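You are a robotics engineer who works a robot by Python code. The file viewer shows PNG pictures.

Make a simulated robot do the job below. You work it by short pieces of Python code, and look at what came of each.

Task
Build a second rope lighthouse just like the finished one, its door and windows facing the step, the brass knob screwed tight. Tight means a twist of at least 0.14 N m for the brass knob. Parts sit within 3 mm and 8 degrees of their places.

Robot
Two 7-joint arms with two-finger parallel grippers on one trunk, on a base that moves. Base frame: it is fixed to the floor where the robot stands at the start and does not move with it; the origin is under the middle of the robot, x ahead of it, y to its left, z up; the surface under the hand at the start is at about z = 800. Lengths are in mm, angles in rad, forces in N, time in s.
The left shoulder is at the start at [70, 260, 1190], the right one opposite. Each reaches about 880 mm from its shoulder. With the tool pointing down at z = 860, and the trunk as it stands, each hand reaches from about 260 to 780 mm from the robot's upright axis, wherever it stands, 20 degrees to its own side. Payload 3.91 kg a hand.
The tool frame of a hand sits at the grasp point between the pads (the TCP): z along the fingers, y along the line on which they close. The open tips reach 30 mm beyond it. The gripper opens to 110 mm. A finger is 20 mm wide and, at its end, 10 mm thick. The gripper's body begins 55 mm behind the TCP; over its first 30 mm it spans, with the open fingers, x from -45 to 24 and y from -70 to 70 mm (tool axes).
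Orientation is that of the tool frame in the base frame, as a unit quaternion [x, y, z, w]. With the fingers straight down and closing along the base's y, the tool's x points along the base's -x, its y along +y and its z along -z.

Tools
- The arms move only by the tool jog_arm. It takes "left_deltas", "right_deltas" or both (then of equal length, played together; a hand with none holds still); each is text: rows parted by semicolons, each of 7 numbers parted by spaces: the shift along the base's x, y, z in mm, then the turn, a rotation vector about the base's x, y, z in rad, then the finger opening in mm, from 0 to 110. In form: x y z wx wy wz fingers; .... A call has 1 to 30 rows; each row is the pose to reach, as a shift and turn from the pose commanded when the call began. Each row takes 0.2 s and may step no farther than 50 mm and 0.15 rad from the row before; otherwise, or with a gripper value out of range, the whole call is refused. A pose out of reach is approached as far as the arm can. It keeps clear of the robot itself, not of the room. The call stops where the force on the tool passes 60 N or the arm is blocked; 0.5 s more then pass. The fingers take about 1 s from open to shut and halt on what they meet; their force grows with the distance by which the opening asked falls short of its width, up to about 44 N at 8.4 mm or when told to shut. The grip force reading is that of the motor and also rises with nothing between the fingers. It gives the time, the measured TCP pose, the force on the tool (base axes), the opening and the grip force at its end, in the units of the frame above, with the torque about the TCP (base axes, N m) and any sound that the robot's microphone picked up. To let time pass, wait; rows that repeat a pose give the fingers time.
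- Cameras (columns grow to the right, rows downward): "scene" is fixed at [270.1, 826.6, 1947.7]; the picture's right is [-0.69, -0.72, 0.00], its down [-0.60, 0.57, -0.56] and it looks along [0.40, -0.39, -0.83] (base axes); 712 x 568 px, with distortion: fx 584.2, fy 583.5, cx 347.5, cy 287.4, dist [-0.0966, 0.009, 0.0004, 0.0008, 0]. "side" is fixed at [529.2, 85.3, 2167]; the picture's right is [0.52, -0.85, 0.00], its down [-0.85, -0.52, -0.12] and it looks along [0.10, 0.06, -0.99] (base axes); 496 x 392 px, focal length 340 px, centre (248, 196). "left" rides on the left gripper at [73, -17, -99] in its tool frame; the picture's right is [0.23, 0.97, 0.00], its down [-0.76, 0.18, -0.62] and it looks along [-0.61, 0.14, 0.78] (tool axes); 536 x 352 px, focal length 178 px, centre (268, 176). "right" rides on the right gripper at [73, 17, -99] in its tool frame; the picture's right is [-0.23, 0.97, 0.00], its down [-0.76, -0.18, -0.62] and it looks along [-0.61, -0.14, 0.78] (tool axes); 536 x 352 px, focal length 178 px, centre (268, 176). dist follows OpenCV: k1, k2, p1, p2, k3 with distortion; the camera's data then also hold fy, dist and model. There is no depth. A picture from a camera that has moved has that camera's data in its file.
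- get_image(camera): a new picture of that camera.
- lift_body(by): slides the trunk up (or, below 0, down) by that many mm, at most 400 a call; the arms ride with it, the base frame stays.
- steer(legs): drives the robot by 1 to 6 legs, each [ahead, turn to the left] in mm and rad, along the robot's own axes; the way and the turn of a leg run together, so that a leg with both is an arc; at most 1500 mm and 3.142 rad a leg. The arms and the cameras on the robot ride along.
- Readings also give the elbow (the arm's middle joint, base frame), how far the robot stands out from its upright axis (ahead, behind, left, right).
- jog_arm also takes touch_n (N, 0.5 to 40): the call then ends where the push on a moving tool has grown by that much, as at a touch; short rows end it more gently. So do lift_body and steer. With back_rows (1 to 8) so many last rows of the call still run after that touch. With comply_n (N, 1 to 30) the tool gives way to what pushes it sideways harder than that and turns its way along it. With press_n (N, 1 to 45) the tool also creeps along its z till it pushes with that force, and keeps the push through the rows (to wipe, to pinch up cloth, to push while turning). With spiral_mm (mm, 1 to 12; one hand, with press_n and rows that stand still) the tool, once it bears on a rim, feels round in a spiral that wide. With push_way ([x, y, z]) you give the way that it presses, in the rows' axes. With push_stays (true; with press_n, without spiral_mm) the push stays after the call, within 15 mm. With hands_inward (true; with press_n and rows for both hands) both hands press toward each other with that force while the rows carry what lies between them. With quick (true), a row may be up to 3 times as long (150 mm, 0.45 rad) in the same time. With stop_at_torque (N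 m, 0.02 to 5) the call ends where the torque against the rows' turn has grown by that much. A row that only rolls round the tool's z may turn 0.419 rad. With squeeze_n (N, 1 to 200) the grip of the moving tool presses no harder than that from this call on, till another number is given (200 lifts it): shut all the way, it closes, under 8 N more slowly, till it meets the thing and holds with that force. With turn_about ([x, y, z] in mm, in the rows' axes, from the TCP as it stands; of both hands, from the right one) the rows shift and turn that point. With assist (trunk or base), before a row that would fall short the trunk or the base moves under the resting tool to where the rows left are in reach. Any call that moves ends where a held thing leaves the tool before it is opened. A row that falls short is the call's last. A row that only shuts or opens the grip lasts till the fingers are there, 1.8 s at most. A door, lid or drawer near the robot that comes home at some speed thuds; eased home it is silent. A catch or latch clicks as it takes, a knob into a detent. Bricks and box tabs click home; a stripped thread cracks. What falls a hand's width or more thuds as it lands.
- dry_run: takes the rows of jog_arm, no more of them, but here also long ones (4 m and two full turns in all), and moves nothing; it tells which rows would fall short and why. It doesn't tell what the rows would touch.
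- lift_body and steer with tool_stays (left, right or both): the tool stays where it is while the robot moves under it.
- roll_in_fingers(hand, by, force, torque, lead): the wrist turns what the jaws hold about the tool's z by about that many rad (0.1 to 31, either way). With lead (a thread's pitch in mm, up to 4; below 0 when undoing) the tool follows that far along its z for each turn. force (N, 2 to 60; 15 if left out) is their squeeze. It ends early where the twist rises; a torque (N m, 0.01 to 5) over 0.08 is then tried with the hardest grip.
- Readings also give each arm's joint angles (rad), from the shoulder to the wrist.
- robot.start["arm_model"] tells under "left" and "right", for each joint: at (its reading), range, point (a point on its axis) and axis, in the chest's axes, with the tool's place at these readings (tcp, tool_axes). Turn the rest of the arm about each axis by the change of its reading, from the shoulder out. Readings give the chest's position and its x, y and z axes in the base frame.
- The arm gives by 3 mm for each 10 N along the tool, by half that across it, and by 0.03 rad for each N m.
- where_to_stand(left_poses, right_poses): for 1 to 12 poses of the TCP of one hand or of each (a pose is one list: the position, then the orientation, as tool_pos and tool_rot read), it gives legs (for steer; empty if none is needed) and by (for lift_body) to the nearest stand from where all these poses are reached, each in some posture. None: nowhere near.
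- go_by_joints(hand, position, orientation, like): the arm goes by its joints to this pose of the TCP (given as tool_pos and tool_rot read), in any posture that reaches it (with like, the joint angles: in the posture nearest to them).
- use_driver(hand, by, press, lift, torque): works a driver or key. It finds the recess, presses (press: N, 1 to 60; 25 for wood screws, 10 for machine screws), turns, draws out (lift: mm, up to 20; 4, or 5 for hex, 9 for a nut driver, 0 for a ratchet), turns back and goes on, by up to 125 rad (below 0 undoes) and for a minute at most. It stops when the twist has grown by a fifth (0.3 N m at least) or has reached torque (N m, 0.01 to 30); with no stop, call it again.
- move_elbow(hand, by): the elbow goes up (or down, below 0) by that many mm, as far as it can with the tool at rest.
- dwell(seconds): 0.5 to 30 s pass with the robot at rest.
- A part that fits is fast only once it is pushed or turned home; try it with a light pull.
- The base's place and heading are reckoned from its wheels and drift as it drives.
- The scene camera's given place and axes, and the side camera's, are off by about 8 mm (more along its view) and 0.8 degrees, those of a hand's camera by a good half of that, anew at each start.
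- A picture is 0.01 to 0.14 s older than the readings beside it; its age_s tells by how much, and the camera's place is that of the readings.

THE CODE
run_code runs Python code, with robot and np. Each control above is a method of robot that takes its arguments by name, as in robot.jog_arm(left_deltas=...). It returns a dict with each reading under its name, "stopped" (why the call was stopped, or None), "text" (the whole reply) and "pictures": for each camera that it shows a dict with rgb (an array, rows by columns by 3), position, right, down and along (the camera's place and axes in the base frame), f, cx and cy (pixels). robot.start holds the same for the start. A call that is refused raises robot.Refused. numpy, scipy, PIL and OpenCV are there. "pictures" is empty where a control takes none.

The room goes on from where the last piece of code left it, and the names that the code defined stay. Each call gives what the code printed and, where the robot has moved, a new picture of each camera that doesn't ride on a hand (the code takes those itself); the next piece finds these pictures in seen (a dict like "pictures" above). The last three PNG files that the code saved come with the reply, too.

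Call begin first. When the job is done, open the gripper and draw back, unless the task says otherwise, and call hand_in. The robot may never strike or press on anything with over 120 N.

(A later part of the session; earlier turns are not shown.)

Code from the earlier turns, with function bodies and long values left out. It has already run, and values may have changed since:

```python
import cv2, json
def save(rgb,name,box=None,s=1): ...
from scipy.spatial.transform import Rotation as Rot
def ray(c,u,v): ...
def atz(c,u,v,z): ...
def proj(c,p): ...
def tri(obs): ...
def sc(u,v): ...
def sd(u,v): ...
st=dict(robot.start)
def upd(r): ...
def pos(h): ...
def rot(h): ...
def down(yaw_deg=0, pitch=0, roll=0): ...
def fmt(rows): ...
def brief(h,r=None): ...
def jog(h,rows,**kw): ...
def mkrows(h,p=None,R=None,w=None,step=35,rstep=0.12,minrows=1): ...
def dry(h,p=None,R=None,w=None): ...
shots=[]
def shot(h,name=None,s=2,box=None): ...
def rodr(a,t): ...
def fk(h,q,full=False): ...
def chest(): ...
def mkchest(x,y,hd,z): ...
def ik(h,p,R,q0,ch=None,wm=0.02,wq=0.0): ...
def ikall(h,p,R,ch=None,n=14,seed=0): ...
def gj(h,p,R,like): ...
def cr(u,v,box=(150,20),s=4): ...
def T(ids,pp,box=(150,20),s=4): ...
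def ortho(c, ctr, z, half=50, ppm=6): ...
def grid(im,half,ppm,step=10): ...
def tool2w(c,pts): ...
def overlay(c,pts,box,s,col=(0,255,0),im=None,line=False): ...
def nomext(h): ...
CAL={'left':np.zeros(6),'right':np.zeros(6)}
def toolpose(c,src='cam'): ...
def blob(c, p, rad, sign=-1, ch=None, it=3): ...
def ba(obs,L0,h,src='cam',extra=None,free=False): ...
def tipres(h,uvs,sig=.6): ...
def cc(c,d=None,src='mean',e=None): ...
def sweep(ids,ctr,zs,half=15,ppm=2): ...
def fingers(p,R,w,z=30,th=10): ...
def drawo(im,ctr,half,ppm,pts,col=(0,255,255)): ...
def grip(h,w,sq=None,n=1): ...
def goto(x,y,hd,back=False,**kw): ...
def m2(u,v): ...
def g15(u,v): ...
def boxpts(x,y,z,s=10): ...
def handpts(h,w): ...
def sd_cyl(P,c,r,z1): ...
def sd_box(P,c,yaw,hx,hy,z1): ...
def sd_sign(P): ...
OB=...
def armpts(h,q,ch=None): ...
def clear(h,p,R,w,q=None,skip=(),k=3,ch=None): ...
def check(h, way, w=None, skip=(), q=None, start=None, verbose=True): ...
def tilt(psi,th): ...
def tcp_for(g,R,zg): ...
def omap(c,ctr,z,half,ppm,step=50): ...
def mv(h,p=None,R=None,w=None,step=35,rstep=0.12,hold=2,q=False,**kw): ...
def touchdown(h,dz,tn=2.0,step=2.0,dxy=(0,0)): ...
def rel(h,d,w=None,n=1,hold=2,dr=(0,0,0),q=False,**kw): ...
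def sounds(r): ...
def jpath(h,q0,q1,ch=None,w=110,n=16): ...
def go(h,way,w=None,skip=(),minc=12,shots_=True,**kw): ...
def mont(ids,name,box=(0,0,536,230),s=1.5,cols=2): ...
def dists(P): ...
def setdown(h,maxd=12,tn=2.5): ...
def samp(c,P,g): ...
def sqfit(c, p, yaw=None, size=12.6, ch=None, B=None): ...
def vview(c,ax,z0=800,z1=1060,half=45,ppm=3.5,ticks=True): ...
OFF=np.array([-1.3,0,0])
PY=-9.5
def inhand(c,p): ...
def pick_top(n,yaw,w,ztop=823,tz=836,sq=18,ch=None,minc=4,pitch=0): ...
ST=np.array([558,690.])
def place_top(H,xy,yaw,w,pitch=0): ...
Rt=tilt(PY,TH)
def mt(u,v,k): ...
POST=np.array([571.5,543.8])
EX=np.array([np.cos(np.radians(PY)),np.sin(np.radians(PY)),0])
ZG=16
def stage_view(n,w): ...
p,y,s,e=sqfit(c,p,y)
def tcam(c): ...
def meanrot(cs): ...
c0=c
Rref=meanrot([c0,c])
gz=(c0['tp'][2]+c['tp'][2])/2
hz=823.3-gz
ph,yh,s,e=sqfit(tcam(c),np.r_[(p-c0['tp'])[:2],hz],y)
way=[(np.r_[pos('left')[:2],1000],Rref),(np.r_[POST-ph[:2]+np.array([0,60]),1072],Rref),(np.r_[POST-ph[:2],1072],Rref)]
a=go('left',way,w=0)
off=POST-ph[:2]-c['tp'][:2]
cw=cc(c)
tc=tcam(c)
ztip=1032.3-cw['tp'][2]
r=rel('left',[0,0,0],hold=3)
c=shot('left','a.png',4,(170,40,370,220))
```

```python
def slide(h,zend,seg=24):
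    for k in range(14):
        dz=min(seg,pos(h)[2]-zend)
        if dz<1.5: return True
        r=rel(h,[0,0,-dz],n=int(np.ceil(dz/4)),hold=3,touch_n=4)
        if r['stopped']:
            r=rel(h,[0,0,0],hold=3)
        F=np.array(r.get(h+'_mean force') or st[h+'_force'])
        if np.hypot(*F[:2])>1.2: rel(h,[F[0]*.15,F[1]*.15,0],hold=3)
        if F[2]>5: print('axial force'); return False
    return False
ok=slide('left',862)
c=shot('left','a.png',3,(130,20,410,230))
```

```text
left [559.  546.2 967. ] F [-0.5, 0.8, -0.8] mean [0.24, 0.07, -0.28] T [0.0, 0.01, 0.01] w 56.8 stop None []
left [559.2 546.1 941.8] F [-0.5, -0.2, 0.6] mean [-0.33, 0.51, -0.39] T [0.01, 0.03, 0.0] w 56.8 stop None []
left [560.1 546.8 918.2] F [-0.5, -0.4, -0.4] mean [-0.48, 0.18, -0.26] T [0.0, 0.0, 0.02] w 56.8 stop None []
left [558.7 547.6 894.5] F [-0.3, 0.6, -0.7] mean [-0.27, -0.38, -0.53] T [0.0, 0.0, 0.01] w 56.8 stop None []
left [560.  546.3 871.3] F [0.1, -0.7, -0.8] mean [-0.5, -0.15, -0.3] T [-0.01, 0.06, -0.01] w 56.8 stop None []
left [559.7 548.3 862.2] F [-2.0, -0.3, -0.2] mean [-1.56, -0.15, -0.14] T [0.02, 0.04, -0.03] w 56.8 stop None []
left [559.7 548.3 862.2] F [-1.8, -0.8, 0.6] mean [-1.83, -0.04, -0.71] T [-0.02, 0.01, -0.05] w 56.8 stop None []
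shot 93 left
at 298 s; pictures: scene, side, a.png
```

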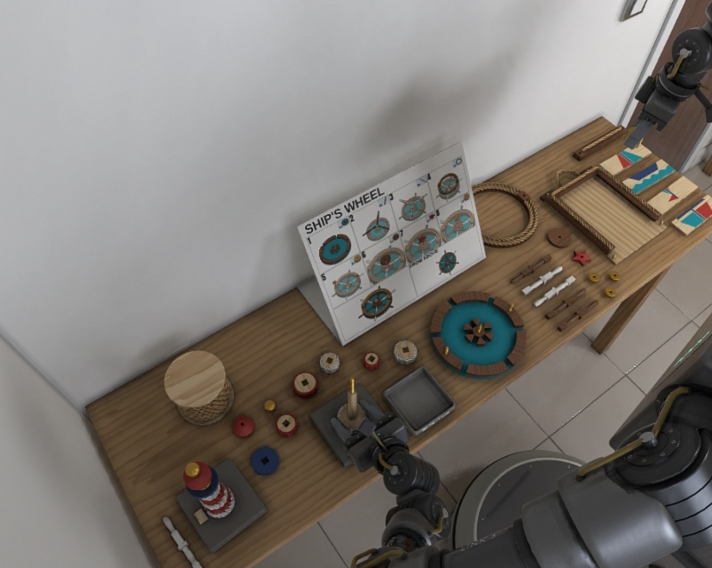

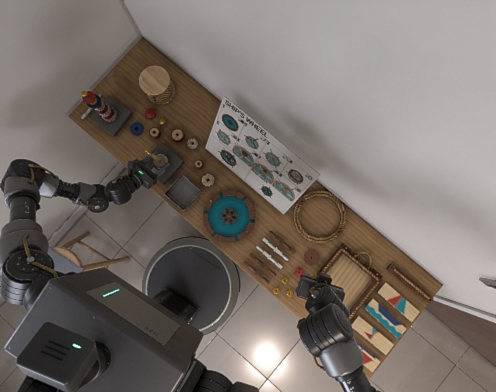

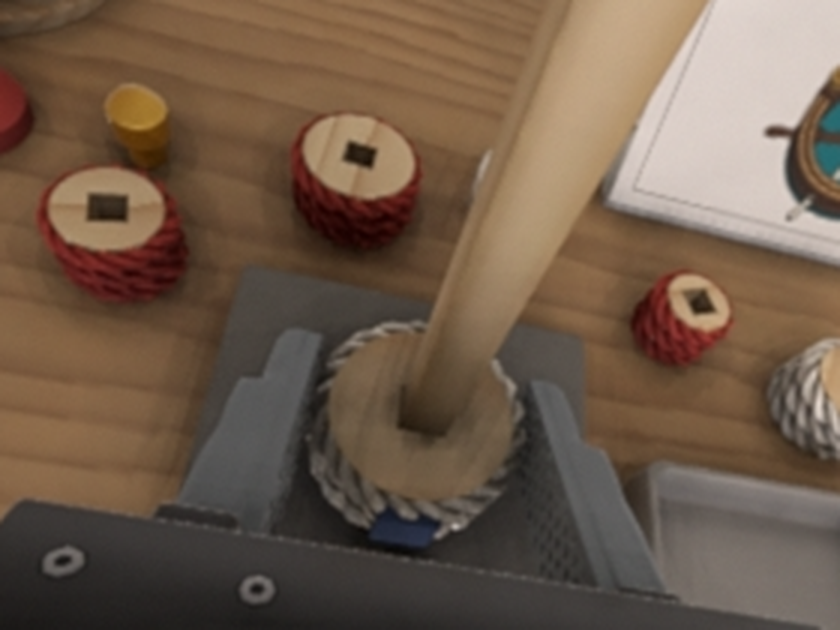

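```python
rel('left',[-0.4,0,0],hold=3)
ok=setdown('left',14,3); zs=pos('left')[2]; print(ok,'seat: drum bottom at',zs+hz-24)
if ok:
    rel('left',[0,0,0.5],w=76,hold=5)
    rel('left',[0,0,25],n=3)
    rel('left',-55*EX+[0,0,15],n=3)
    c=shot('left','a.png',3,(130,20,410,230))
    OB['stack']=('c',list(POST-OFF[:2]),30,851)
```

```text
left [559.3 546.1 863. ] F [1.0, 0.1, -0.2] mean [-0.17, 0.33, -0.46] T [-0.01, 0.05, 0.02] w 56.8 stop None []
left t 302.0 pos [559.3 548.  853. ] ypr [169.73  60.46  -0.55] F [1.4, -0.2, 0.8] T [0.03, -0.05, 0.01] w 56.8 g 17.5 stop stopped in row 11 (left hand): the force on the tool changed by as much as was asked; the commanded pose now lies on the row's line, as far along as the tool got 
left [559.3 548.  853. ] F [0.0, -0.8, 1.4] mean [0.05, -0.11, 0.46] T [0.02, 0.02, 0.01] w 56.8 stop None []
left [559.3 548.  853. ] F [0.4, 0.6, 2.4] mean [-0.37, 0.27, 3.32] T [0.06, -0.01, 0.0] w 56.8 stop None []
True seat: drum bottom at 825.5826976379342
left [559.5 547.  853.6] F [0.0, -0.2, 0.7] mean [0.14, 0.19, 0.02] T [0.01, -0.01, 0.02] w 75.9 stop None []
left [559.3 546.8 877.5] F [-0.1, 0.6, -0.3] mean [-0.05, -0.24, 0.57] T [-0.02, -0.04, -0.02] w 75.9 stop None []
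left [504.7 557.1 894. ] F [0.4, -0.5, -0.3] mean [-0.29, 0.48, 0.93] T [0.01, 0.04, -0.01] w 75.9 stop None []
shot 94 left
at 308 s; pictures: scene, side, a.png
```

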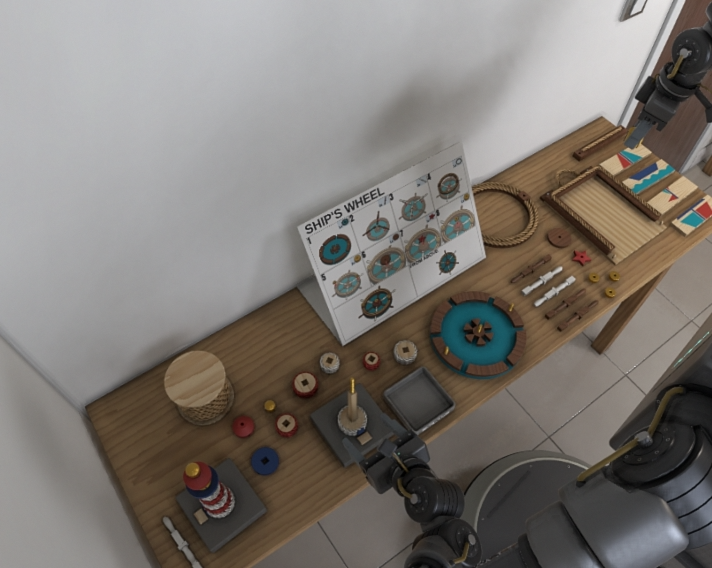

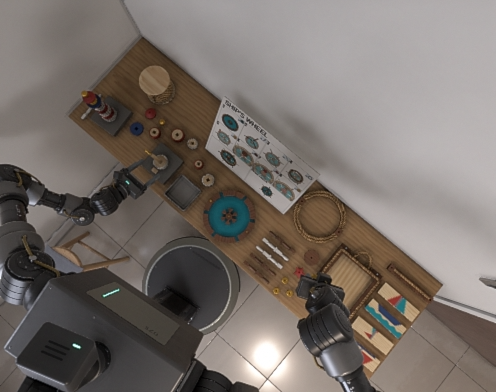

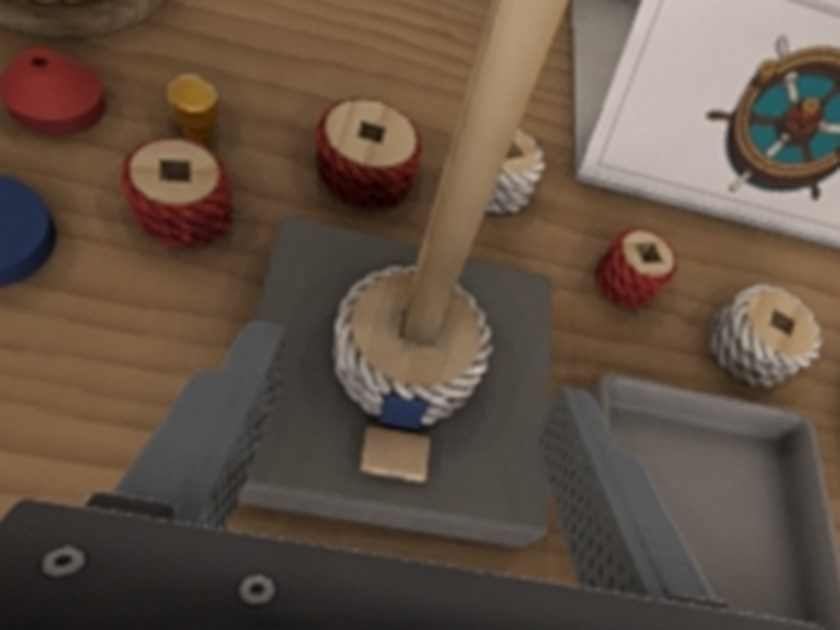

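```python
def to_top(w):
    go('left',[(np.array([495,690,max(930,pos('left')[2])]),Rt),([525,690,960],tilt(PY,30)),([560,690,950],down(-189.5))],w=w,shots_=False)
to_top(70)
r=upd(robot.lift_body(by=-30)); print(st['chest position'])
for yaw in(-170,-150,-130,-110):
    print(yaw,clear('left',np.array([702,556,836.]),down(yaw),68,skip=('R1','table'),k=3))
a=go('left',[([670,650,920],down(-160)),([702,556,895],down(-140))],w=68)
H=pick_top('R1',-140,68)
yaw2=-140+(PY-H['y'])-90; print(yaw2)
a=go('left',[([680,630,905],down(-170)),([620,680,905],down(-210)),([*ST,870],down(yaw2))],w=0)
place_top(H,ST,yaw2,66)
mont([H['shot'],len(shots)-1],'a.png')
```

```text
[495. 690. 930.] ikerr 0.0 margin 0.50 [ 0.33  1.37 -1.53  1.96  0.7  -0.32 -2.02] [(('fing', 'post'), 35.2), (('fing', 'stack'), 37.7), (('fing', 'plate'), 53.3)]
[525. 690. 960.] ikerr 0.0 margin 0.47 [ 0.75  1.4  -1.27  2.02 -0.61 -0.47 -1.41] [(('fing', 'post'), 91.0), (('body', 'post'), 91.9), (('fing', 'plate'), 95.1)]
[560. 690. 950.] ikerr 0.0 margin 0.18 [ 1.28  1.04 -1.6   1.59 -1.29 -0.15 -1.19] [(('body', 'fin'), 58.9), (('body', 'post'), 64.0), (('fing', 'fin'), 77.2)]
left t 309.0 pos [494.6 692.  924.8] ypr [170.21  60.13   0.03] F [-0.3, -0.4, -0.6] T [-0.02, 0.04, -0.02] w 70.0 g 0.0 stop None 
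left t 310.7 pos [525.3 687.3 963.2] ypr [170.35  30.13  -0.1 ] F [0.9, -0.5, 0.5] T [-0.01, -0.01, -0.02] w 70.0 g 0.0 stop None 
left t 312.4 pos [559.6 689.3 951.1] ypr [170.83  -0.25  -0.21] F [-0.3, 0.3, 0.2] T [0.02, -0.02, 0.02] w 70.0 g 0.0 stop None 
[1.353, 1.038, -1.688, 1.611, -1.276, -0.124, -1.155] [365.5, 795.9, 1291.9]
[77.2, 231.5, 1313.1]
-170 [(5.0, 'fing', 'W3'), (17.9, 'fing', 'R2'), (23.5, 'fing', 'knob')]
-150 [(7.0, 'fing', 'W3'), (18.1, 'fing', 'R2'), (25.3, 'fing', 'plate')]
-130 [(15.2, 'fing', 'plate'), (21.0, 'fing', 'R2'), (22.8, 'fing', 'W3')]
-110 [(12.0, 'fing', 'plate'), (35.3, 'fing', 'R2'), (36.1, 'fing', 'W3')]
[670. 650. 920.] ikerr 0.0 margin 0.24 [ 1.47  0.71 -1.9   1.14 -1.18  0.09 -0.74] [(('body', 'post'), 43.4), (('body', 'fin'), 60.9), (('fing', 'R2'), 64.3)]
[702. 556. 895.] ikerr 0.0 margin 0.31 [ 1.43  0.47 -1.93  1.   -1.15  0.11 -0.28] [(('fing', 'R1'), 39.6), (('fing', 'W3'), 42.0), (('fing', 'plate'), 46.9)]
left t 315.2 pos [670.2 650.2 919.6] ypr [-160.08   -0.25    0.07] F [-0.4, 0.4, -0.8] T [-0.03, 0.02, 0.03] w 67.8 g 0.1 stop None 
shot 95 left
left t 316.5 pos [701.5 557.6 894. ] ypr [-139.76    0.14    0.29] F [0.2, -0.6, 0.1] T [0.05, -0.01, -0.02] w 67.8 g 0.0 stop None 
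shot 96 left
[1.3, 0.496, -1.567, 0.929, -1.323, -0.117, -0.435] [492.1, 638.1, 1221.9]
shot 97 left
seen [702.48 555.18 823.  ] -13.936542154360696 11.842042849435424 0.07677320724904053
[(14.6, 'fing', 'W3'), (18.6, 'fing', 'R2'), (19.7, 'fing', 'plate'), (44.9, 'fing', 'knob')]
left t 319.5 pos [702.9 555.9 835.5] ypr [-139.87    0.18    0.19] F [0.0, -1.0, 1.2] T [-0.03, 0.0, -0.03] w 67.8 g 0.0 stop None 
shot 98 left
off [-1.27  0.38  0.  ] -13.814213789565143 0.0431471558583882
left [702.5 556.1 836.7] F [-0.1, -0.5, -0.3] mean [0.09, 0.05, 0.0] T [-0.01, 0.0, -0.01] w 67.8 stop None []
left t 321.9 pos [702.8 556.3 836.5] ypr [-139.87    0.18    0.19] F [-0.7, 0.0, 0.4] T [0.0, 0.03, -0.01] w 52.2 g 16.0 stop None 
shot 99 left
gripped [702.64 555.42 823.  ] -13.994314838665652 12.284450011133176 0.03182660775905127 [-0.4   0.16 12.63]
left [700.4 556.8 882.3] F [0.1, -0.1, 0.0] mean [-0.65, -0.26, -0.2] T [0.0, -0.04, 0.01] w 52.2 stop None []
-225.50568516133436
[680. 630. 905.] ikerr 0.0 margin 0.24 [ 1.43  0.65 -1.88  1.08 -1.17  0.08 -0.91] [(('fing', 'R2'), 44.1), (('fing', 'knob'), 50.6), (('fing', 'plate'), 51.7)]
[620. 680. 905.] ikerr 0.0 margin 0.34 [ 1.49  0.86 -1.99  1.36 -1.09  0.04 -1.55] [(('body', 'post'), 44.6), (('body', 'fin'), 45.1), (('fing', 'R2'), 49.0)]
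[558. 690. 870.] ikerr 0.0 margin 0.40 [ 1.38  0.99 -1.94  1.54 -1.04 -0.09 -1.8 ] [(('fing', 'table'), 40.0), (('body', 'fin'), 46.8), (('fing', 'blue'), 51.2)]
left t 324.7 pos [682.1 628.8 902.4] ypr [-170.02    0.      0.  ] F [-0.9, -0.2, 0.0] T [0.0, -0.01, -0.01] w 52.2 g 15.4 stop None 
shot 100 left
left t 326.4 pos [620.1 679.8 906.3] ypr [149.87  -0.14  -0.08] F [0.3, -0.5, -0.2] T [-0.01, 0.02, 0.0] w 52.2 g 16.1 stop None 
shot 101 left
left t 327.5 pos [557.5 690.2 870.7] ypr [134.46   0.09   0.21] F [0.0, -0.2, -0.8] T [-0.04, -0.01, 0.0] w 52.2 g 16.1 stop None 
shot 102 left
[1.342, 1.0, -1.862, 1.545, -1.082, -0.108, -1.812] [377.6, 787.4, 1249.4]
[(13.7, 'fing', 'blue'), (32.0, 'fing', 'plate'), (41.6, 'fing', 'fplate')]
left t 329.1 pos [558.4 689.7 845. ] ypr [134.72  -0.03  -0.36] F [0.0, -0.5, -0.8] T [-0.01, 0.01, -0.02] w 52.2 g 15.8 stop None 
left t 331.8 pos [558.2 690.  836.6] ypr [134.57   0.08  -0.41] F [-0.4, -0.4, -0.4] T [-0.02, 0.03, 0.01] w 52.2 g 15.8 stop stopped in row 11 (left hand): the force on the tool changed by as much as was asked; the commanded pose now lies on the row's line, as far along as the tool got 
left [557.4 688.6 836.3] F [-0.1, 0.6, 0.9] mean [0.49, 0.26, 0.09] T [0.01, 0.01, 0.01] w 52.2 stop None []
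left [557.4 688.6 836.2] F [-0.1, 0.9, 3.9] mean [0.24, 0.62, 2.87] T [-0.01, 0.03, -0.01] w 52.2 stop None []
left [557.6 689.3 835. ] F [-0.6, 0.3, -0.3] mean [-0.1, -0.19, -0.04] T [-0.02, 0.01, 0.02] w 66.2 stop None []
left t 336.4 pos [559.1 690.  894. ] ypr [134.72   0.08  -0.41] F [-0.3, 0.4, 0.5] T [-0.01, -0.02, 0.0] w 66.2 g 0.1 stop None 
shot 103 left
(array([558.3 , 688.57, 823.  ]), np.float64(-9.549453507951366), np.float64(11.883701558567736), np.float64(0.08782605930567408))
at 336 s; pictures: scene, side, a.png
```

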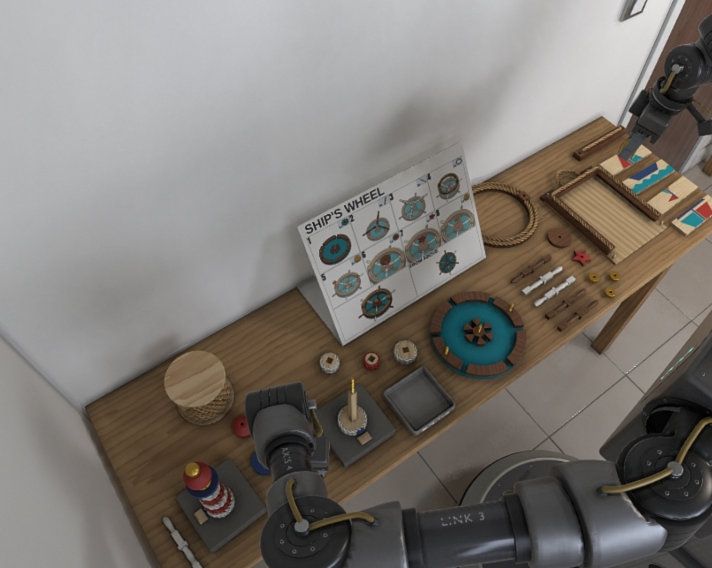

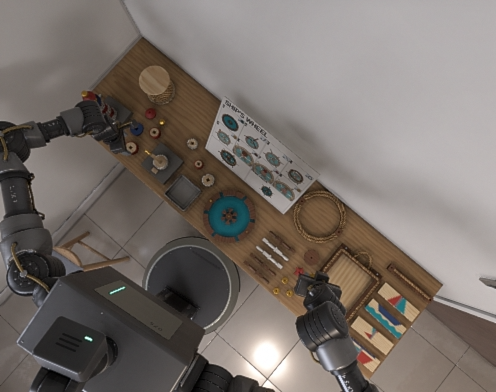

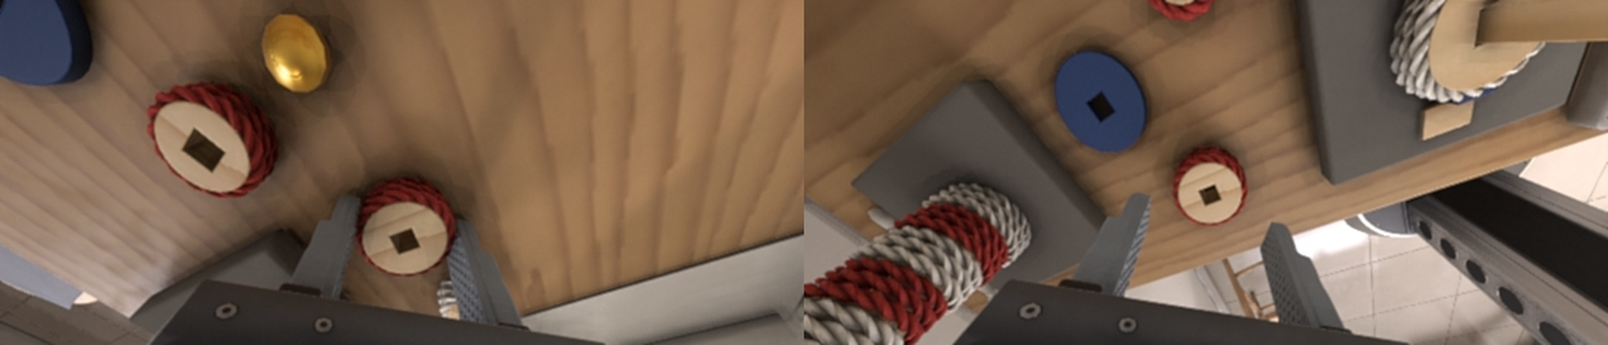

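```python
def pick_tilt(n,w,ztop=823.3,zg=819.5):
    global Rref,ph,yh,hz
    t=stage_view(n,w)
    a=go('left',[([545,690,935],down(-189.5)),([520,690,935],tilt(PY,30)),(t-25*EX+[0,0,75],Rt),(t+[0,0,45],Rt)],w=w,shots_=False,q=True)
    c=cc(shot('left')); p,y,s,e=sqfit(c,blob(c,np.r_[OB[n][1],ztop],7)[1]); print('seen',p,y,s,e); assert e<.3 and abs(y-PY)<3
    t=tcp_for(np.r_[p[:2],zg],Rt,ZG); cl=clear('left',t,Rt,w,np.array(st['left_joint angles']),skip=(n,'table'),k=3); print(cl); assert cl[0][0]>8
    mv('left',t,Rt,step=8,touch_n=3.5); assert not st['stopped']
    c0=cc(shot('left')); p,y,s,e=sqfit(c0,p,y); ih=inhand(c0,p); print('around',p,y,e,ih)
    if abs(ih[1])>1: rel('left',c0['tR'].apply([0,ih[1],0]))
    grip('left',0,20,2); c=cc(shot('left')); Rref=meanrot([c0,c]); hz=ztop-(c0['tp'][2]+c['tp'][2])/2
    ph,yh,s,e=sqfit(tcam(c),np.r_[(p-c0['tp'])[:2],hz],y); print('in hand',ph,yh,s,e); assert e<.3
    OB.pop(n); rel('left',[0,0,40],n=4)
    c1=shot('left'); p1,y1,s,e=sqfit(tcam(c1),ph,yh); print('lifted',p1,y1,s,e); assert np.linalg.norm(p1-ph)<1
    return c['id']
def over_rod(thick=24):
    zt=1032.3-hz+thick   # TCP height at which the part's underside is level with the rod tip
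    dy=np.clip(PY-yh,-3,3); Rz=Rot.from_euler('z',dy if abs(dy)>1 else 0,degrees=True); R=Rz*Rref; o=Rz.apply(ph)[:2]
    go('left',[(np.r_[pos('left')[:2],1000],R),(np.r_[POST-o+np.array([0,60]),zt+12],R),(np.r_[POST-o,zt+11],R)],w=0,shots_=False,q=True,minc=8)
    c=cc(shot('left')); off=POST-o-c['tp'][:2]; print('off',off)
    rel('left',[off[0]*.7,off[1]*.7,-6],n=2)
    r=touchdown('left',20,3,2.0); assert not r['stopped']
    r=touchdown('left',pos('left')[2]-(977-hz+thick+6.5),3,4.0); assert not r['stopped']
    return rodcheck()
def rodcheck(name='a.png'):
    rel('left',[0,0,0],hold=3,q=True)
    c=shot('left'); cw=cc(c); tc=tcam(c); ztip=1032.3-cw['tp'][2]
    im=ortho(tc,ph,ztip,8,16).astype('float32'); yel=cv2.GaussianBlur(im[...,0]*.5+im[...,1]*.5-im[...,2],(0,0),3)
    # matched filter: bright disc whose far side is not yellow
    n=im.shape[0]; j,i=np.meshgrid(np.arange(-70,71),np.arange(-70,71)); r=np.hypot(i,j)/16; far=(-i*.93+j*.36)>-8
    K=((r<2.35)&(r>1.3)&far)/((r<2.35)&(r>1.3)&far).sum()-((r>2.55)&(r<3.5)&far)/((r>2.55)&(r<3.5)&far).sum()
    m=cv2.filter2D(yel,-1,K.astype('float32')); m[:60]=m[-60:]=m[:,:60]=m[:,-60:]=-99; v,u=np.unravel_index(m.argmax(),m.shape)
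    off=np.array([8-(v+.5)/16,8-(u+.5)/16]); print('rod tip off',off,'tp',cw['tp'])
    g=grid(ortho(tc,ph,ztip,15,16),15,16,5); cv2.circle(g,(int(u+112),int(v+112)),40,(255,0,255),1)
    save(np.hstack([grid(ortho(tc,ph,ph[2],15,16),15,16,5),g,cv2.resize(c['rgb'][60:210,195:345],(480,480),interpolation=cv2.INTER_CUBIC)]),name); return off
pick_tilt('R1',72)
off=over_rod()
```

```text
[545. 690. 935.] ikerr 0.0 margin 0.27 [ 1.52  1.08 -1.9   1.72 -1.2  -0.08 -1.09] [(('fing', 'R1'), 52.5), (('fing', 'plate'), 61.5), (('body', 'fin'), 64.5)]
[520. 690. 935.] ikerr 0.0 margin 0.45 [ 1.2   1.43 -1.76  2.07 -0.55 -0.47 -1.36] [(('body', 'post'), 76.9), (('fing', 'R1'), 78.9), (('body', 'fin'), 80.5)]
[519.28 695.71 901.5 ] ikerr 0.1 margin 0.47 [ 0.6   1.38 -1.75  1.93  0.67 -0.34 -1.95] [(('fing', 'R1'), 53.5), (('fing', 'plate'), 61.8), (('fing', 'fplate'), 66.9)]
[543.93 691.59 871.5 ] ikerr 0.0 margin 0.71 [ 0.55  1.28 -1.67  1.81  0.62 -0.32 -1.92] [(('fing', 'R1'), 23.9), (('fing', 'plate'), 39.9), (('fing', 'fplate'), 46.9)]
[0.742, 1.262, -1.927, 1.794, 0.693, -0.339, -1.885] [246.6, 839.7, 1200.1]
shot 104 left
seen [558.47 687.87 823.3 ] -8.770380449166618 12.08940402592015 0.14662768448995808
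[(22.3, 'fing', 'plate'), (29.3, 'fing', 'blue'), (33.1, 'fing', 'fplate')]
left t 344.8 pos [544.3 691.  827.8] ypr [170.87  59.68   0.45] F [-0.4, -1.1, 0.5] T [0.0, 0.04, 0.03] w 72.3 g 0.2 stop None 
shot 105 left
around [558.17 688.33 823.3 ] -9.301780957384139 0.07066132924818515 [ 3.23 -0.09 14.32]
left t 346.6 pos [544.5 690.7 827.5] ypr [170.87  59.68   0.45] F [-0.2, -0.8, 0.6] T [-0.03, -0.02, 0.02] w 52.3 g 16.7 stop None 
shot 106 left
in hand [13.49 -2.58 -4.3 ] -8.604369990152408 12.223790691956992 0.08445775131643925
left [544.1 690.7 868.2] F [1.0, -0.9, -0.8] mean [0.33, -0.31, 0.44] T [0.0, 0.0, 0.04] w 52.3 stop None []
shot 107 left
lifted [13.68 -2.58 -4.3 ] -9.992223586749182 11.991635487843899 0.21161622692824275
[ 544.1  690.7 1000. ] ikerr 0.0 margin 0.37 [ 0.69  1.54 -1.52  2.14  0.33 -0.44 -1.83] [(('fing', 'table'), 77.3), (('fing', 'blue'), 81.6), (('fing', 'plate'), 85.6)]
[ 558.01  606.38 1072.6 ] ikerr 0.0 margin 0.12 [ 0.8   1.47 -1.3   2.39 -0.06 -0.78 -1.63] [(('fing', 'post'), 43.0), (('body', 'post'), 83.9), (('arm', 'lwall'), 111.9)]
[ 558.01  546.38 1071.6 ] ikerr 0.0 margin 0.05 [ 0.82  1.3  -1.27  2.46 -0.16 -1.02 -1.57] [(('fing', 'post'), 13.8), (('body', 'post'), 77.4), (('wrist', 'post'), 110.3)]
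[1.124, 1.299, -1.689, 2.457, 0.058, -1.023, -1.665] [274.5, 844.2, 1249.6]
shot 108 left
off [-0.58  2.7 ]
left [ 557.7  546.1 1063.8] F [-0.8, -1.2, -0.6] mean [-0.21, -0.26, -0.25] T [-0.01, 0.01, 0.01] w 52.3 stop None []
left t 355.8 pos [ 557.7  549.3 1044.3] ypr [171.07  59.68   0.56] F [-1.1, 0.6, -0.4] T [-0.03, 0.0, 0.03] w 52.3 g 17.1 stop None 
left t 358.0 pos [ 558.2  548.  1012.3] ypr [170.87  59.68   0.45] F [0.2, -0.5, -0.3] T [-0.01, 0.0, -0.01] w 52.3 g 16.0 stop None 
shot 109 left
rod tip off [ 0.09 -0.84] tp [ 558.25  547.29 1011.3 ]
at 359 s; pictures: scene, side, a.png
```

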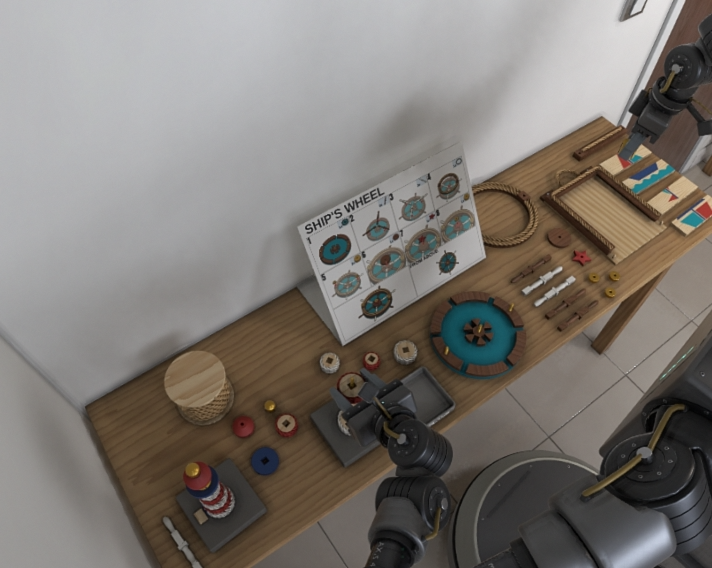

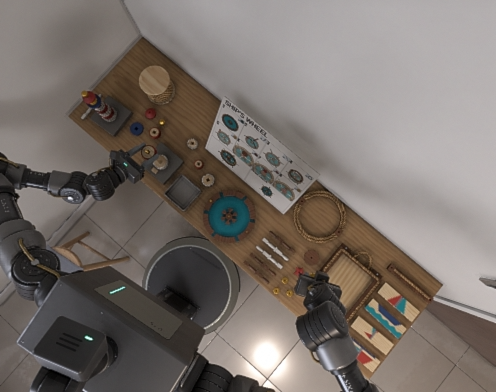

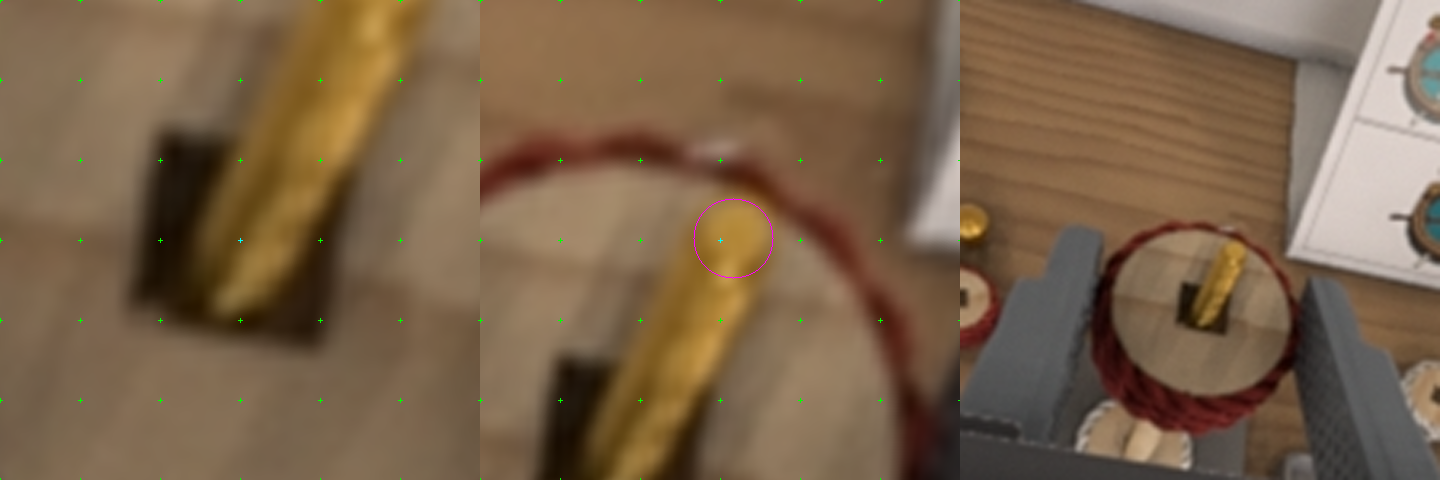

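```python
def onto_square(off,thick=24):
    rel('left',[off[0],off[1],-2],hold=3)
    r=touchdown('left',min(18,thick-4+4.5),3,1.0)
    if r['stopped']:
        r=rel('left',[0,0,0],hold=3); print('underside at',pos('left')[2]+hz-thick); return False
    return True
def seat(top,w,thick=24,rad=30):
    zend=top+thick-hz
    assert slide('left',zend+8)
    assert setdown('left',13,3); zb=pos('left')[2]+hz-thick; print('seat: underside at',zb,'expected',top); assert abs(zb-top)<2.5
    rel('left',[0,0,0.5],w=w,hold=5)
    rel('left',[0,0,22],n=3)
    rel('left',-55*EX+[0,0,15],n=3)
    OB['stack']=('c',list(POST-OFF[:2]),30,top+thick+1)
    return shot('left','a.png',3,(130,20,410,230))
if onto_square(off): seat(850,72)
```

```text
left [ 557.8  545.5 1009.5] F [0.2, 0.8, -1.5] mean [0.28, -0.22, 0.03] T [0.02, 0.0, -0.06] w 52.3 stop None []
left t 363.7 pos [558.4 547.6 991.8] ypr [171.07  59.68   0.56] F [-0.2, -0.3, 0.0] T [-0.03, 0.04, -0.01] w 52.3 g 16.8 stop None 
left [557.5 548.4 967.6] F [0.7, -0.3, -0.3] mean [0.3, -0.23, -0.28] T [-0.02, -0.02, 0.03] w 52.3 stop None []
left [557.5 547.2 943.8] F [0.1, 0.0, 0.1] mean [0.06, -0.34, -0.19] T [0.04, 0.01, -0.01] w 52.3 stop None []
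left [557.3 546.3 920.4] F [0.7, 0.4, -1.0] mean [-0.13, 0.09, -0.43] T [0.04, -0.01, 0.0] w 52.3 stop None []
left [557.1 546.9 893.9] F [0.0, 0.0, -0.4] mean [0.26, -0.08, -0.29] T [0.0, 0.01, 0.04] w 52.3 stop None []
left [556.8 547.3 886.6] F [1.1, -0.3, 1.5] mean [1.25, -0.2, 0.15] T [0.01, -0.02, 0.01] w 52.3 stop None []
left [558.2 548.2 888.6] F [-0.2, 0.1, 0.1] mean [0.86, 0.16, -0.58] T [-0.02, -0.01, -0.02] w 52.3 stop None []
left [556.8 547.2 885.8] F [1.9, -0.6, 0.5] mean [1.32, -1.18, 0.46] T [0.01, -0.04, 0.02] w 52.3 stop None []
left [556.9 547.1 886. ] F [-0.4, -0.4, -0.3] mean [0.25, 0.06, -0.66] T [0.0, 0.02, 0.01] w 52.3 stop None []
left t 377.6 pos [558.3 546.5 880.9] ypr [170.87  59.68   0.45] F [0.3, -0.2, -0.4] T [0.0, 0.01, 0.01] w 52.3 g 16.5 stop stopped in row 7 (left hand): the force on the tool changed by as much as was asked; the commanded pose now lies on the row's line, as far along as the tool got 
left [558.3 546.5 880.7] F [-1.4, 0.6, -0.5] mean [-0.14, 0.25, -0.29] T [-0.02, 0.01, -0.04] w 52.3 stop None []
left [558.5 547.  880.9] F [0.3, 0.5, 0.1] mean [-0.32, -0.24, -0.59] T [-0.02, 0.03, 0.03] w 52.3 stop None []
left [558.5 547.  880.8] F [-0.3, -0.4, -0.1] mean [-0.29, -0.19, -0.12] T [-0.02, 0.02, 0.01] w 52.3 stop None []
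left [557.7 546.4 880.2] F [-2.8, 1.0, 2.2] mean [-1.07, 0.85, 2.89] T [0.05, 0.01, 0.0] w 52.3 stop None []
seat: underside at 851.8951003185391 expected 850
left [558.5 547.2 878. ] F [0.7, 0.7, 0.2] mean [0.0, 0.19, -0.29] T [0.01, 0.01, 0.0] w 71.7 stop None []
left [557.9 545.7 899.9] F [1.3, 0.3, -0.8] mean [-0.05, 0.11, 0.5] T [0.03, 0.0, -0.02] w 71.7 stop None []
left [506.7 554.6 916.8] F [0.4, -0.2, -0.8] mean [-0.47, 0.05, 0.29] T [0.02, 0.03, -0.03] w 71.7 stop None []
shot 110 left
at 386 s; pictures: scene, side, a.png
```

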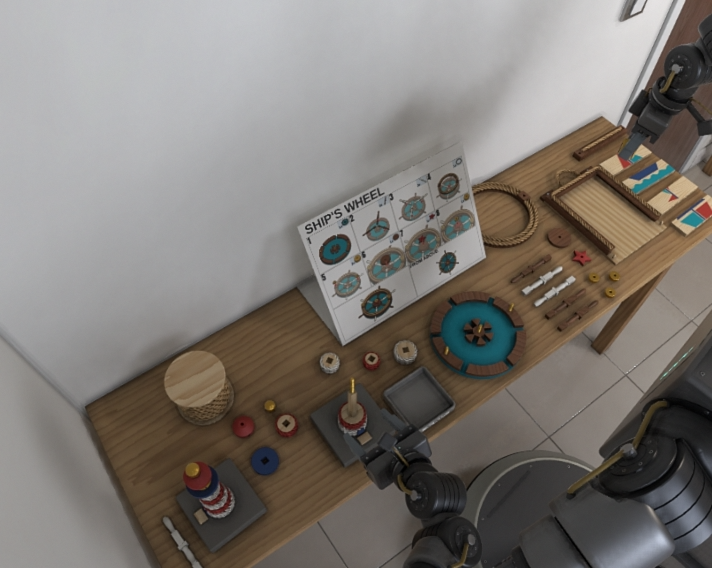

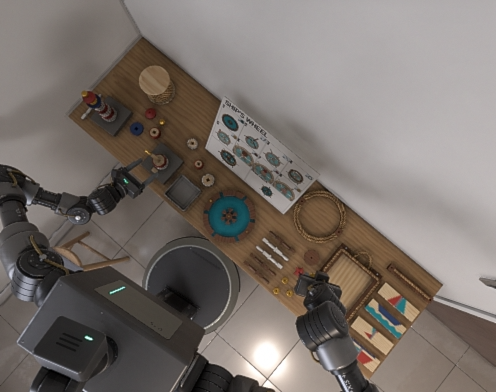

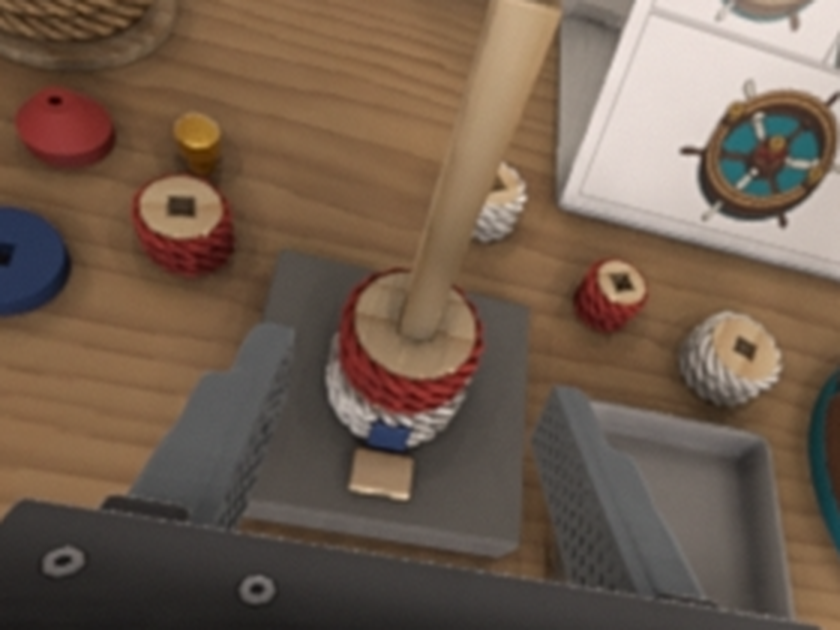

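```python
to_top(64)
for yaw in(-170,-160,-150,-140):
    print(yaw,clear('left',np.array([609,349,836.]),down(yaw),64,skip=('W2','table'),k=3))
a=go('left',[([670,650,930],down(-170)),([700,550,930],down(-160)),([680,430,930],down(-150)),([609,349,895],down(-150))],w=64,q=True)
c=cc(a[-1]); print(sqfit(c,blob(c,[609,349,823],7)[1]))
mont([a[-1]],'a.png',(130,0,410,220),3,1)
```

```text
[495. 690. 930.] ikerr 0.0 margin 0.32 [ 0.35  1.46 -1.5   2.07  0.66 -0.36 -2.02] [(('fing', 'stack'), 31.7), (('fing', 'post'), 33.4), (('fing', 'plate'), 70.3)]
[525. 690. 960.] ikerr 0.1 margin 0.38 [ 0.79  1.44 -1.19  2.1  -0.75 -0.45 -1.32] [(('body', 'post'), 91.9), (('fing', 'post'), 93.5), (('fing', 'stack'), 95.3)]
[560. 690. 950.] ikerr 0.0 margin 0.11 [ 1.4   1.07 -1.64  1.66 -1.35 -0.1  -1.14] [(('body', 'fin'), 58.9), (('body', 'post'), 64.0), (('fing', 'fin'), 80.0)]
left t 387.4 pos [490.8 691.6 929.5] ypr [170.19  60.06  -0.24] F [-0.1, 0.2, 0.1] T [-0.02, -0.01, -0.01] w 63.7 g 0.1 stop None 
left t 389.1 pos [525.6 690.1 959.4] ypr [170.89  30.26   0.15] F [0.2, -0.6, -0.3] T [0.01, 0.01, 0.01] w 63.7 g 0.0 stop None 
left t 390.8 pos [560.6 690.2 948.3] ypr [170.24  -0.21   0.25] F [-0.9, 0.0, 0.0] T [0.0, -0.02, 0.0] w 63.7 g 0.0 stop None 
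[1.342, 1.059, -1.574, 1.637, -1.377, -0.12, -1.159] [360.1, 801.9, 1264.5]
-170 [(-0.2, 'fing', 'jig'), (19.9, 'fing', 'R3'), (21.8, 'fing', 'tray')]
-160 [(5.0, 'fing', 'jig'), (14.8, 'fing', 'tray'), (28.5, 'fing', 'R3')]
-150 [(9.5, 'fing', 'tray'), (11.8, 'fing', 'jig'), (36.3, 'fing', 'R3')]
-140 [(7.1, 'fing', 'tray'), (19.8, 'fing', 'jig'), (41.0, 'body', 'jig')]
[670. 650. 930.] ikerr 0.0 margin 0.19 [ 1.5   0.71 -1.93  1.17 -1.18  0.11 -0.9 ] [(('body', 'post'), 42.9), (('body', 'fin'), 61.5), (('fing', 'stack'), 71.5)]
[700. 550. 930.] ikerr 0.0 margin 0.30 [ 1.52  0.49 -1.98  1.11 -1.16  0.15 -0.55] [(('body', 'post'), 69.2), (('wrist', 'post'), 70.7), (('fing', 'R2'), 74.0)]
[680. 430. 930.] ikerr 0.0 margin 0.31 [ 1.54  0.32 -2.01  1.25 -1.14  0.11 -0.07] [(('body', 'post'), 40.9), (('fing', 'sign'), 45.4), (('body', 'sign'), 57.9)]
[609. 349. 895.] ikerr 0.0 margin 0.34 [ 1.48  0.22 -2.01  1.47 -1.11 -0.04  0.22] [(('fing', 'jig'), 22.2), (('fing', 'W2'), 39.4), (('fing', 'tray'), 42.9)]
shot 111 left
shot 112 left
shot 113 left
shot 114 left
[1.382, 0.257, -1.808, 1.436, -1.262, -0.143, 0.148] [518.4, 552.4, 1236.0]
(array([608.92, 348.47, 823.  ]), np.float64(-32.13914044047827), np.float64(12.047233242922863), np.float64(0.08042886967372594))
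at 397 s; pictures: scene, side, a.png
```

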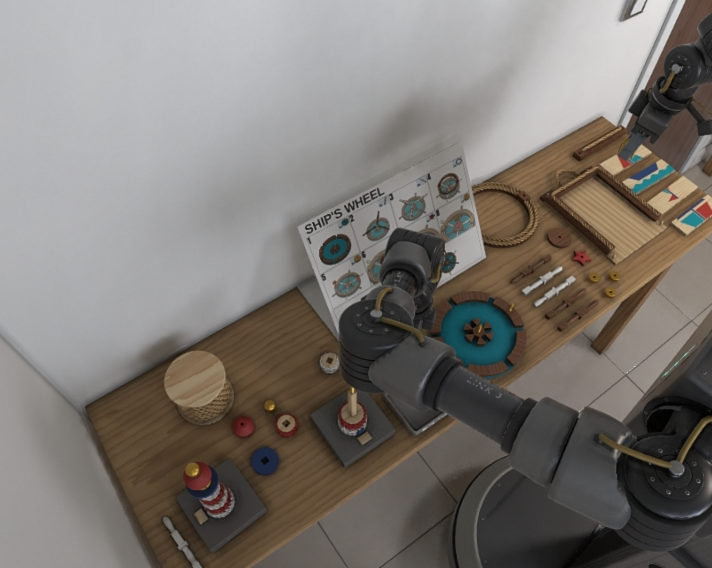

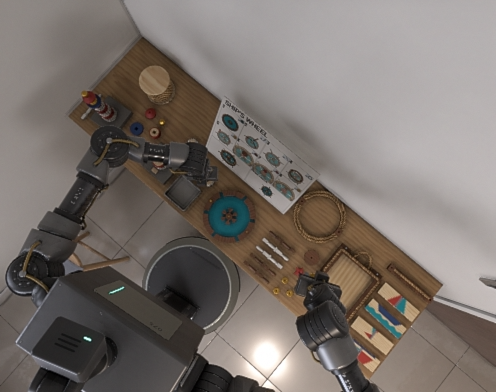

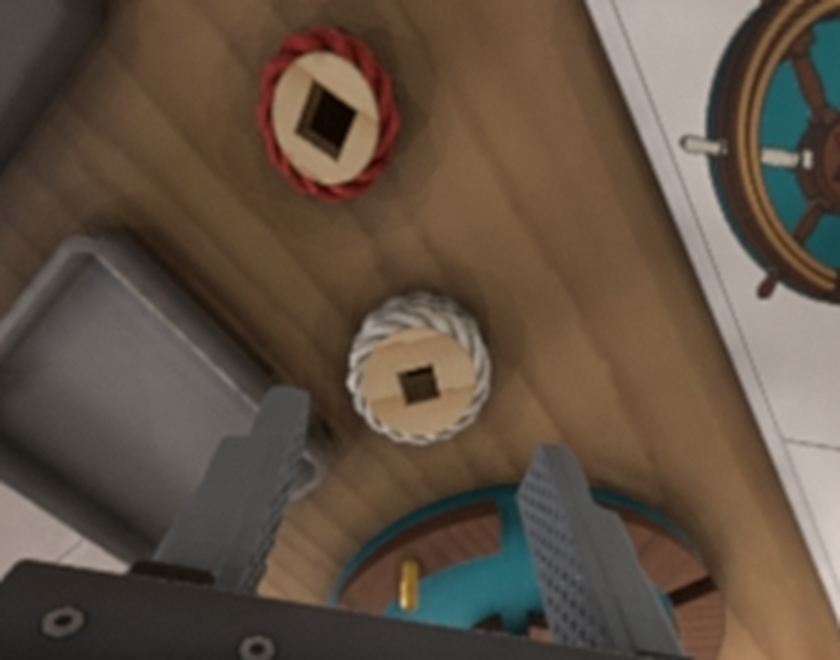

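```python
OB['tray']=('b',[511,412],-9,57,57,835)
H=pick_top('W2',-154,63)
yaw2=-154+((PY-180)-(H['y']-90)); print(yaw2)
a=go('left',[([680,430,930],down(-160)),([705,550,930],down(-170)),([680,640,915],down(-180)),([610,685,905],down(-205)),([*ST,870],down(yaw2))],w=0,q=True,shots_=False)
place_top(H,ST,yaw2,63)
k=pick_tilt('W2',68)
save(shots[k]['rgb'],'b.png',(170,40,370,220),4)
```

```text
shot 115 left
seen [608.92 348.48 823.  ] -32.10304734463361 12.046592110054583 0.07181391610755893
[(8.7, 'fing', 'jig'), (13.2, 'fing', 'tray'), (33.8, 'fing', 'R3'), (41.0, 'body', 'jig')]
left t 399.6 pos [608.5 348.9 836.1] ypr [-154.12    0.47   -0.01] F [0.9, 0.4, -0.2] T [0.01, -0.04, 0.0] w 63.7 g 0.0 stop None 
shot 116 left
off [0.83 0.47 0.  ] -32.14723411382867 0.03933347381372432
left t 401.2 pos [608.2 349.4 835.9] ypr [-154.12    0.53    0.24] F [-0.4, 0.5, 1.2] T [0.04, 0.0, -0.03] w 47.9 g 14.6 stop None 
shot 117 left
gripped [609.05 349.19 823.  ] -32.11200982186253 12.316595638173364 0.03045535882514606 [ 0.76  0.12 12.71]
left [609.  349.4 881.4] F [-0.8, -0.6, -0.2] mean [-0.09, -0.03, -0.24] T [-0.01, 0.01, -0.01] w 47.9 stop None []
-221.38799017813747
[680. 430. 930.] ikerr 0.0 margin 0.29 [ 1.55  0.32 -2.02  1.26 -1.13  0.12 -0.24] [(('fing', 'R3'), 42.9), (('fing', 'sign'), 63.8), (('cam', 'sign'), 64.0)]
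[705. 550. 930.] ikerr 0.0 margin 0.36 [ 1.55  0.47 -2.07  1.1  -1.1   0.21 -0.7 ] [(('body', 'post'), 51.1), (('fing', 'sign'), 64.1), (('body', 'sign'), 65.5)]
[680. 640. 915.] ikerr 0.0 margin 0.37 [ 1.51  0.65 -2.04  1.12 -1.09  0.17 -1.04] [(('fing', 'R2'), 59.0), (('body', 'post'), 60.4), (('fing', 'knob'), 64.6)]
[610. 685. 905.] ikerr 0.0 margin 0.39 [ 1.5   0.88 -2.02  1.4  -1.07  0.04 -1.45] [(('body', 'fin'), 46.1), (('body', 'post'), 52.8), (('fing', 'R2'), 54.0)]
[558. 690. 870.] ikerr 0.0 margin 0.41 [ 1.38  0.99 -1.95  1.54 -1.03 -0.09 -1.73] [(('fing', 'table'), 40.0), (('body', 'fin'), 50.1), (('fing', 'blue'), 51.8)]
[1.492, 0.955, -2.162, 1.566, -0.915, -0.044, -1.669] [394.4, 784.6, 1283.0]
[(16.2, 'fing', 'blue'), (31.7, 'fing', 'plate'), (40.9, 'fing', 'fplate')]
left t 411.1 pos [558.9 689.7 844.9] ypr [138.67   0.07  -0.15] F [-0.2, -0.8, -0.8] T [-0.02, 0.01, 0.04] w 47.9 g 15.6 stop None 
left t 414.0 pos [558.1 687.2 836.5] ypr [138.67   0.07  -0.15] F [-0.4, 0.0, 0.7] T [-0.05, -0.02, -0.02] w 47.9 g 15.3 stop stopped in row 12 (left hand): the force on the tool changed by as much as was asked; the commanded pose now lies on the row's line, as far along as the tool got 
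left [558.1 687.2 836.5] F [-1.3, 0.4, 2.6] mean [-0.77, 0.2, 2.79] T [-0.04, -0.05, -0.01] w 47.9 stop None []
left [558.5 687.  836.4] F [-0.5, 0.4, -1.0] mean [0.32, -0.02, -0.31] T [-0.03, -0.01, 0.0] w 63.0 stop None []
left t 417.8 pos [558.  687.8 896.4] ypr [138.67  -0.44  -0.2 ] F [-0.2, -0.7, -0.6] T [-0.03, 0.02, 0.02] w 63.0 g 0.2 stop None 
shot 118 left
(array([558.42, 688.06, 823.  ]), np.float64(-9.205040150704663), np.float64(11.985956967996605), np.float64(0.07987097336057378))
[545. 690. 935.] ikerr 0.0 margin 0.32 [ 1.55  1.07 -1.97  1.71 -1.15 -0.07 -1.09] [(('fing', 'W2'), 60.3), (('body', 'post'), 65.3), (('body', 'fin'), 65.7)]
[520. 690. 935.] ikerr 0.0 margin 0.46 [ 1.21  1.42 -1.8   2.05 -0.52 -0.46 -1.37] [(('body', 'post'), 76.9), (('fing', 'W2'), 79.5), (('body', 'fin'), 80.5)]
[520.18 693.41 901.5 ] ikerr 0.0 margin 0.48 [ 0.6   1.36 -1.76  1.91  0.68 -0.33 -1.95] [(('fing', 'W2'), 53.5), (('fing', 'plate'), 61.7), (('fing', 'fplate'), 69.5)]
[544.83 689.29 871.5 ] ikerr 0.0 margin 0.73 [ 0.55  1.27 -1.68  1.79  0.63 -0.31 -1.92] [(('fing', 'W2'), 23.9), (('fing', 'plate'), 39.8), (('fing', 'table'), 47.8)]
[0.918, 1.23, -2.185, 1.785, 0.792, -0.36, -1.847] [266.2, 837.6, 1205.4]
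shot 119 left
seen [560.09 688.43 823.3 ] -9.289267939425194 12.113488592537804 0.139505196033498
[(25.1, 'fing', 'plate'), (27.9, 'fing', 'blue'), (34.2, 'fing', 'fplate')]
left t 426.4 pos [547.3 693.  827.6] ypr [170.9   59.82   0.06] F [0.1, -0.8, 0.2] T [0.02, -0.01, -0.01] w 68.1 g 0.1 stop None 
shot 120 left
around [559.54 688.56 823.3 ] -8.61633177117073 0.06593223917156225 [ 2.81  1.99 12.95]
left [545.4 689.6 828. ] F [-0.7, -0.5, 0.9] mean [-0.22, -0.63, 0.21] T [-0.05, 0.0, -0.01] w 68.1 stop None []
left t 428.6 pos [545.7 689.9 828.2] ypr [170.83  59.72   0.16] F [-0.7, 0.5, 0.2] T [-0.01, -0.02, 0.02] w 48.5 g 17.0 stop None 
shot 121 left
in hand [12.53 -2.36 -4.37] -8.923759195734737 12.281287704450794 0.07743634800412287
left [545.5 689.4 867.5] F [0.0, -0.9, -0.5] mean [-0.28, -0.22, 0.03] T [0.0, -0.02, 0.01] w 48.5 stop None []
shot 122 left
lifted [12.77 -2.36 -4.37] -9.825591374850253 11.991478509115977 0.25787804970346134
at 430 s; pictures: scene, side, b.png
```

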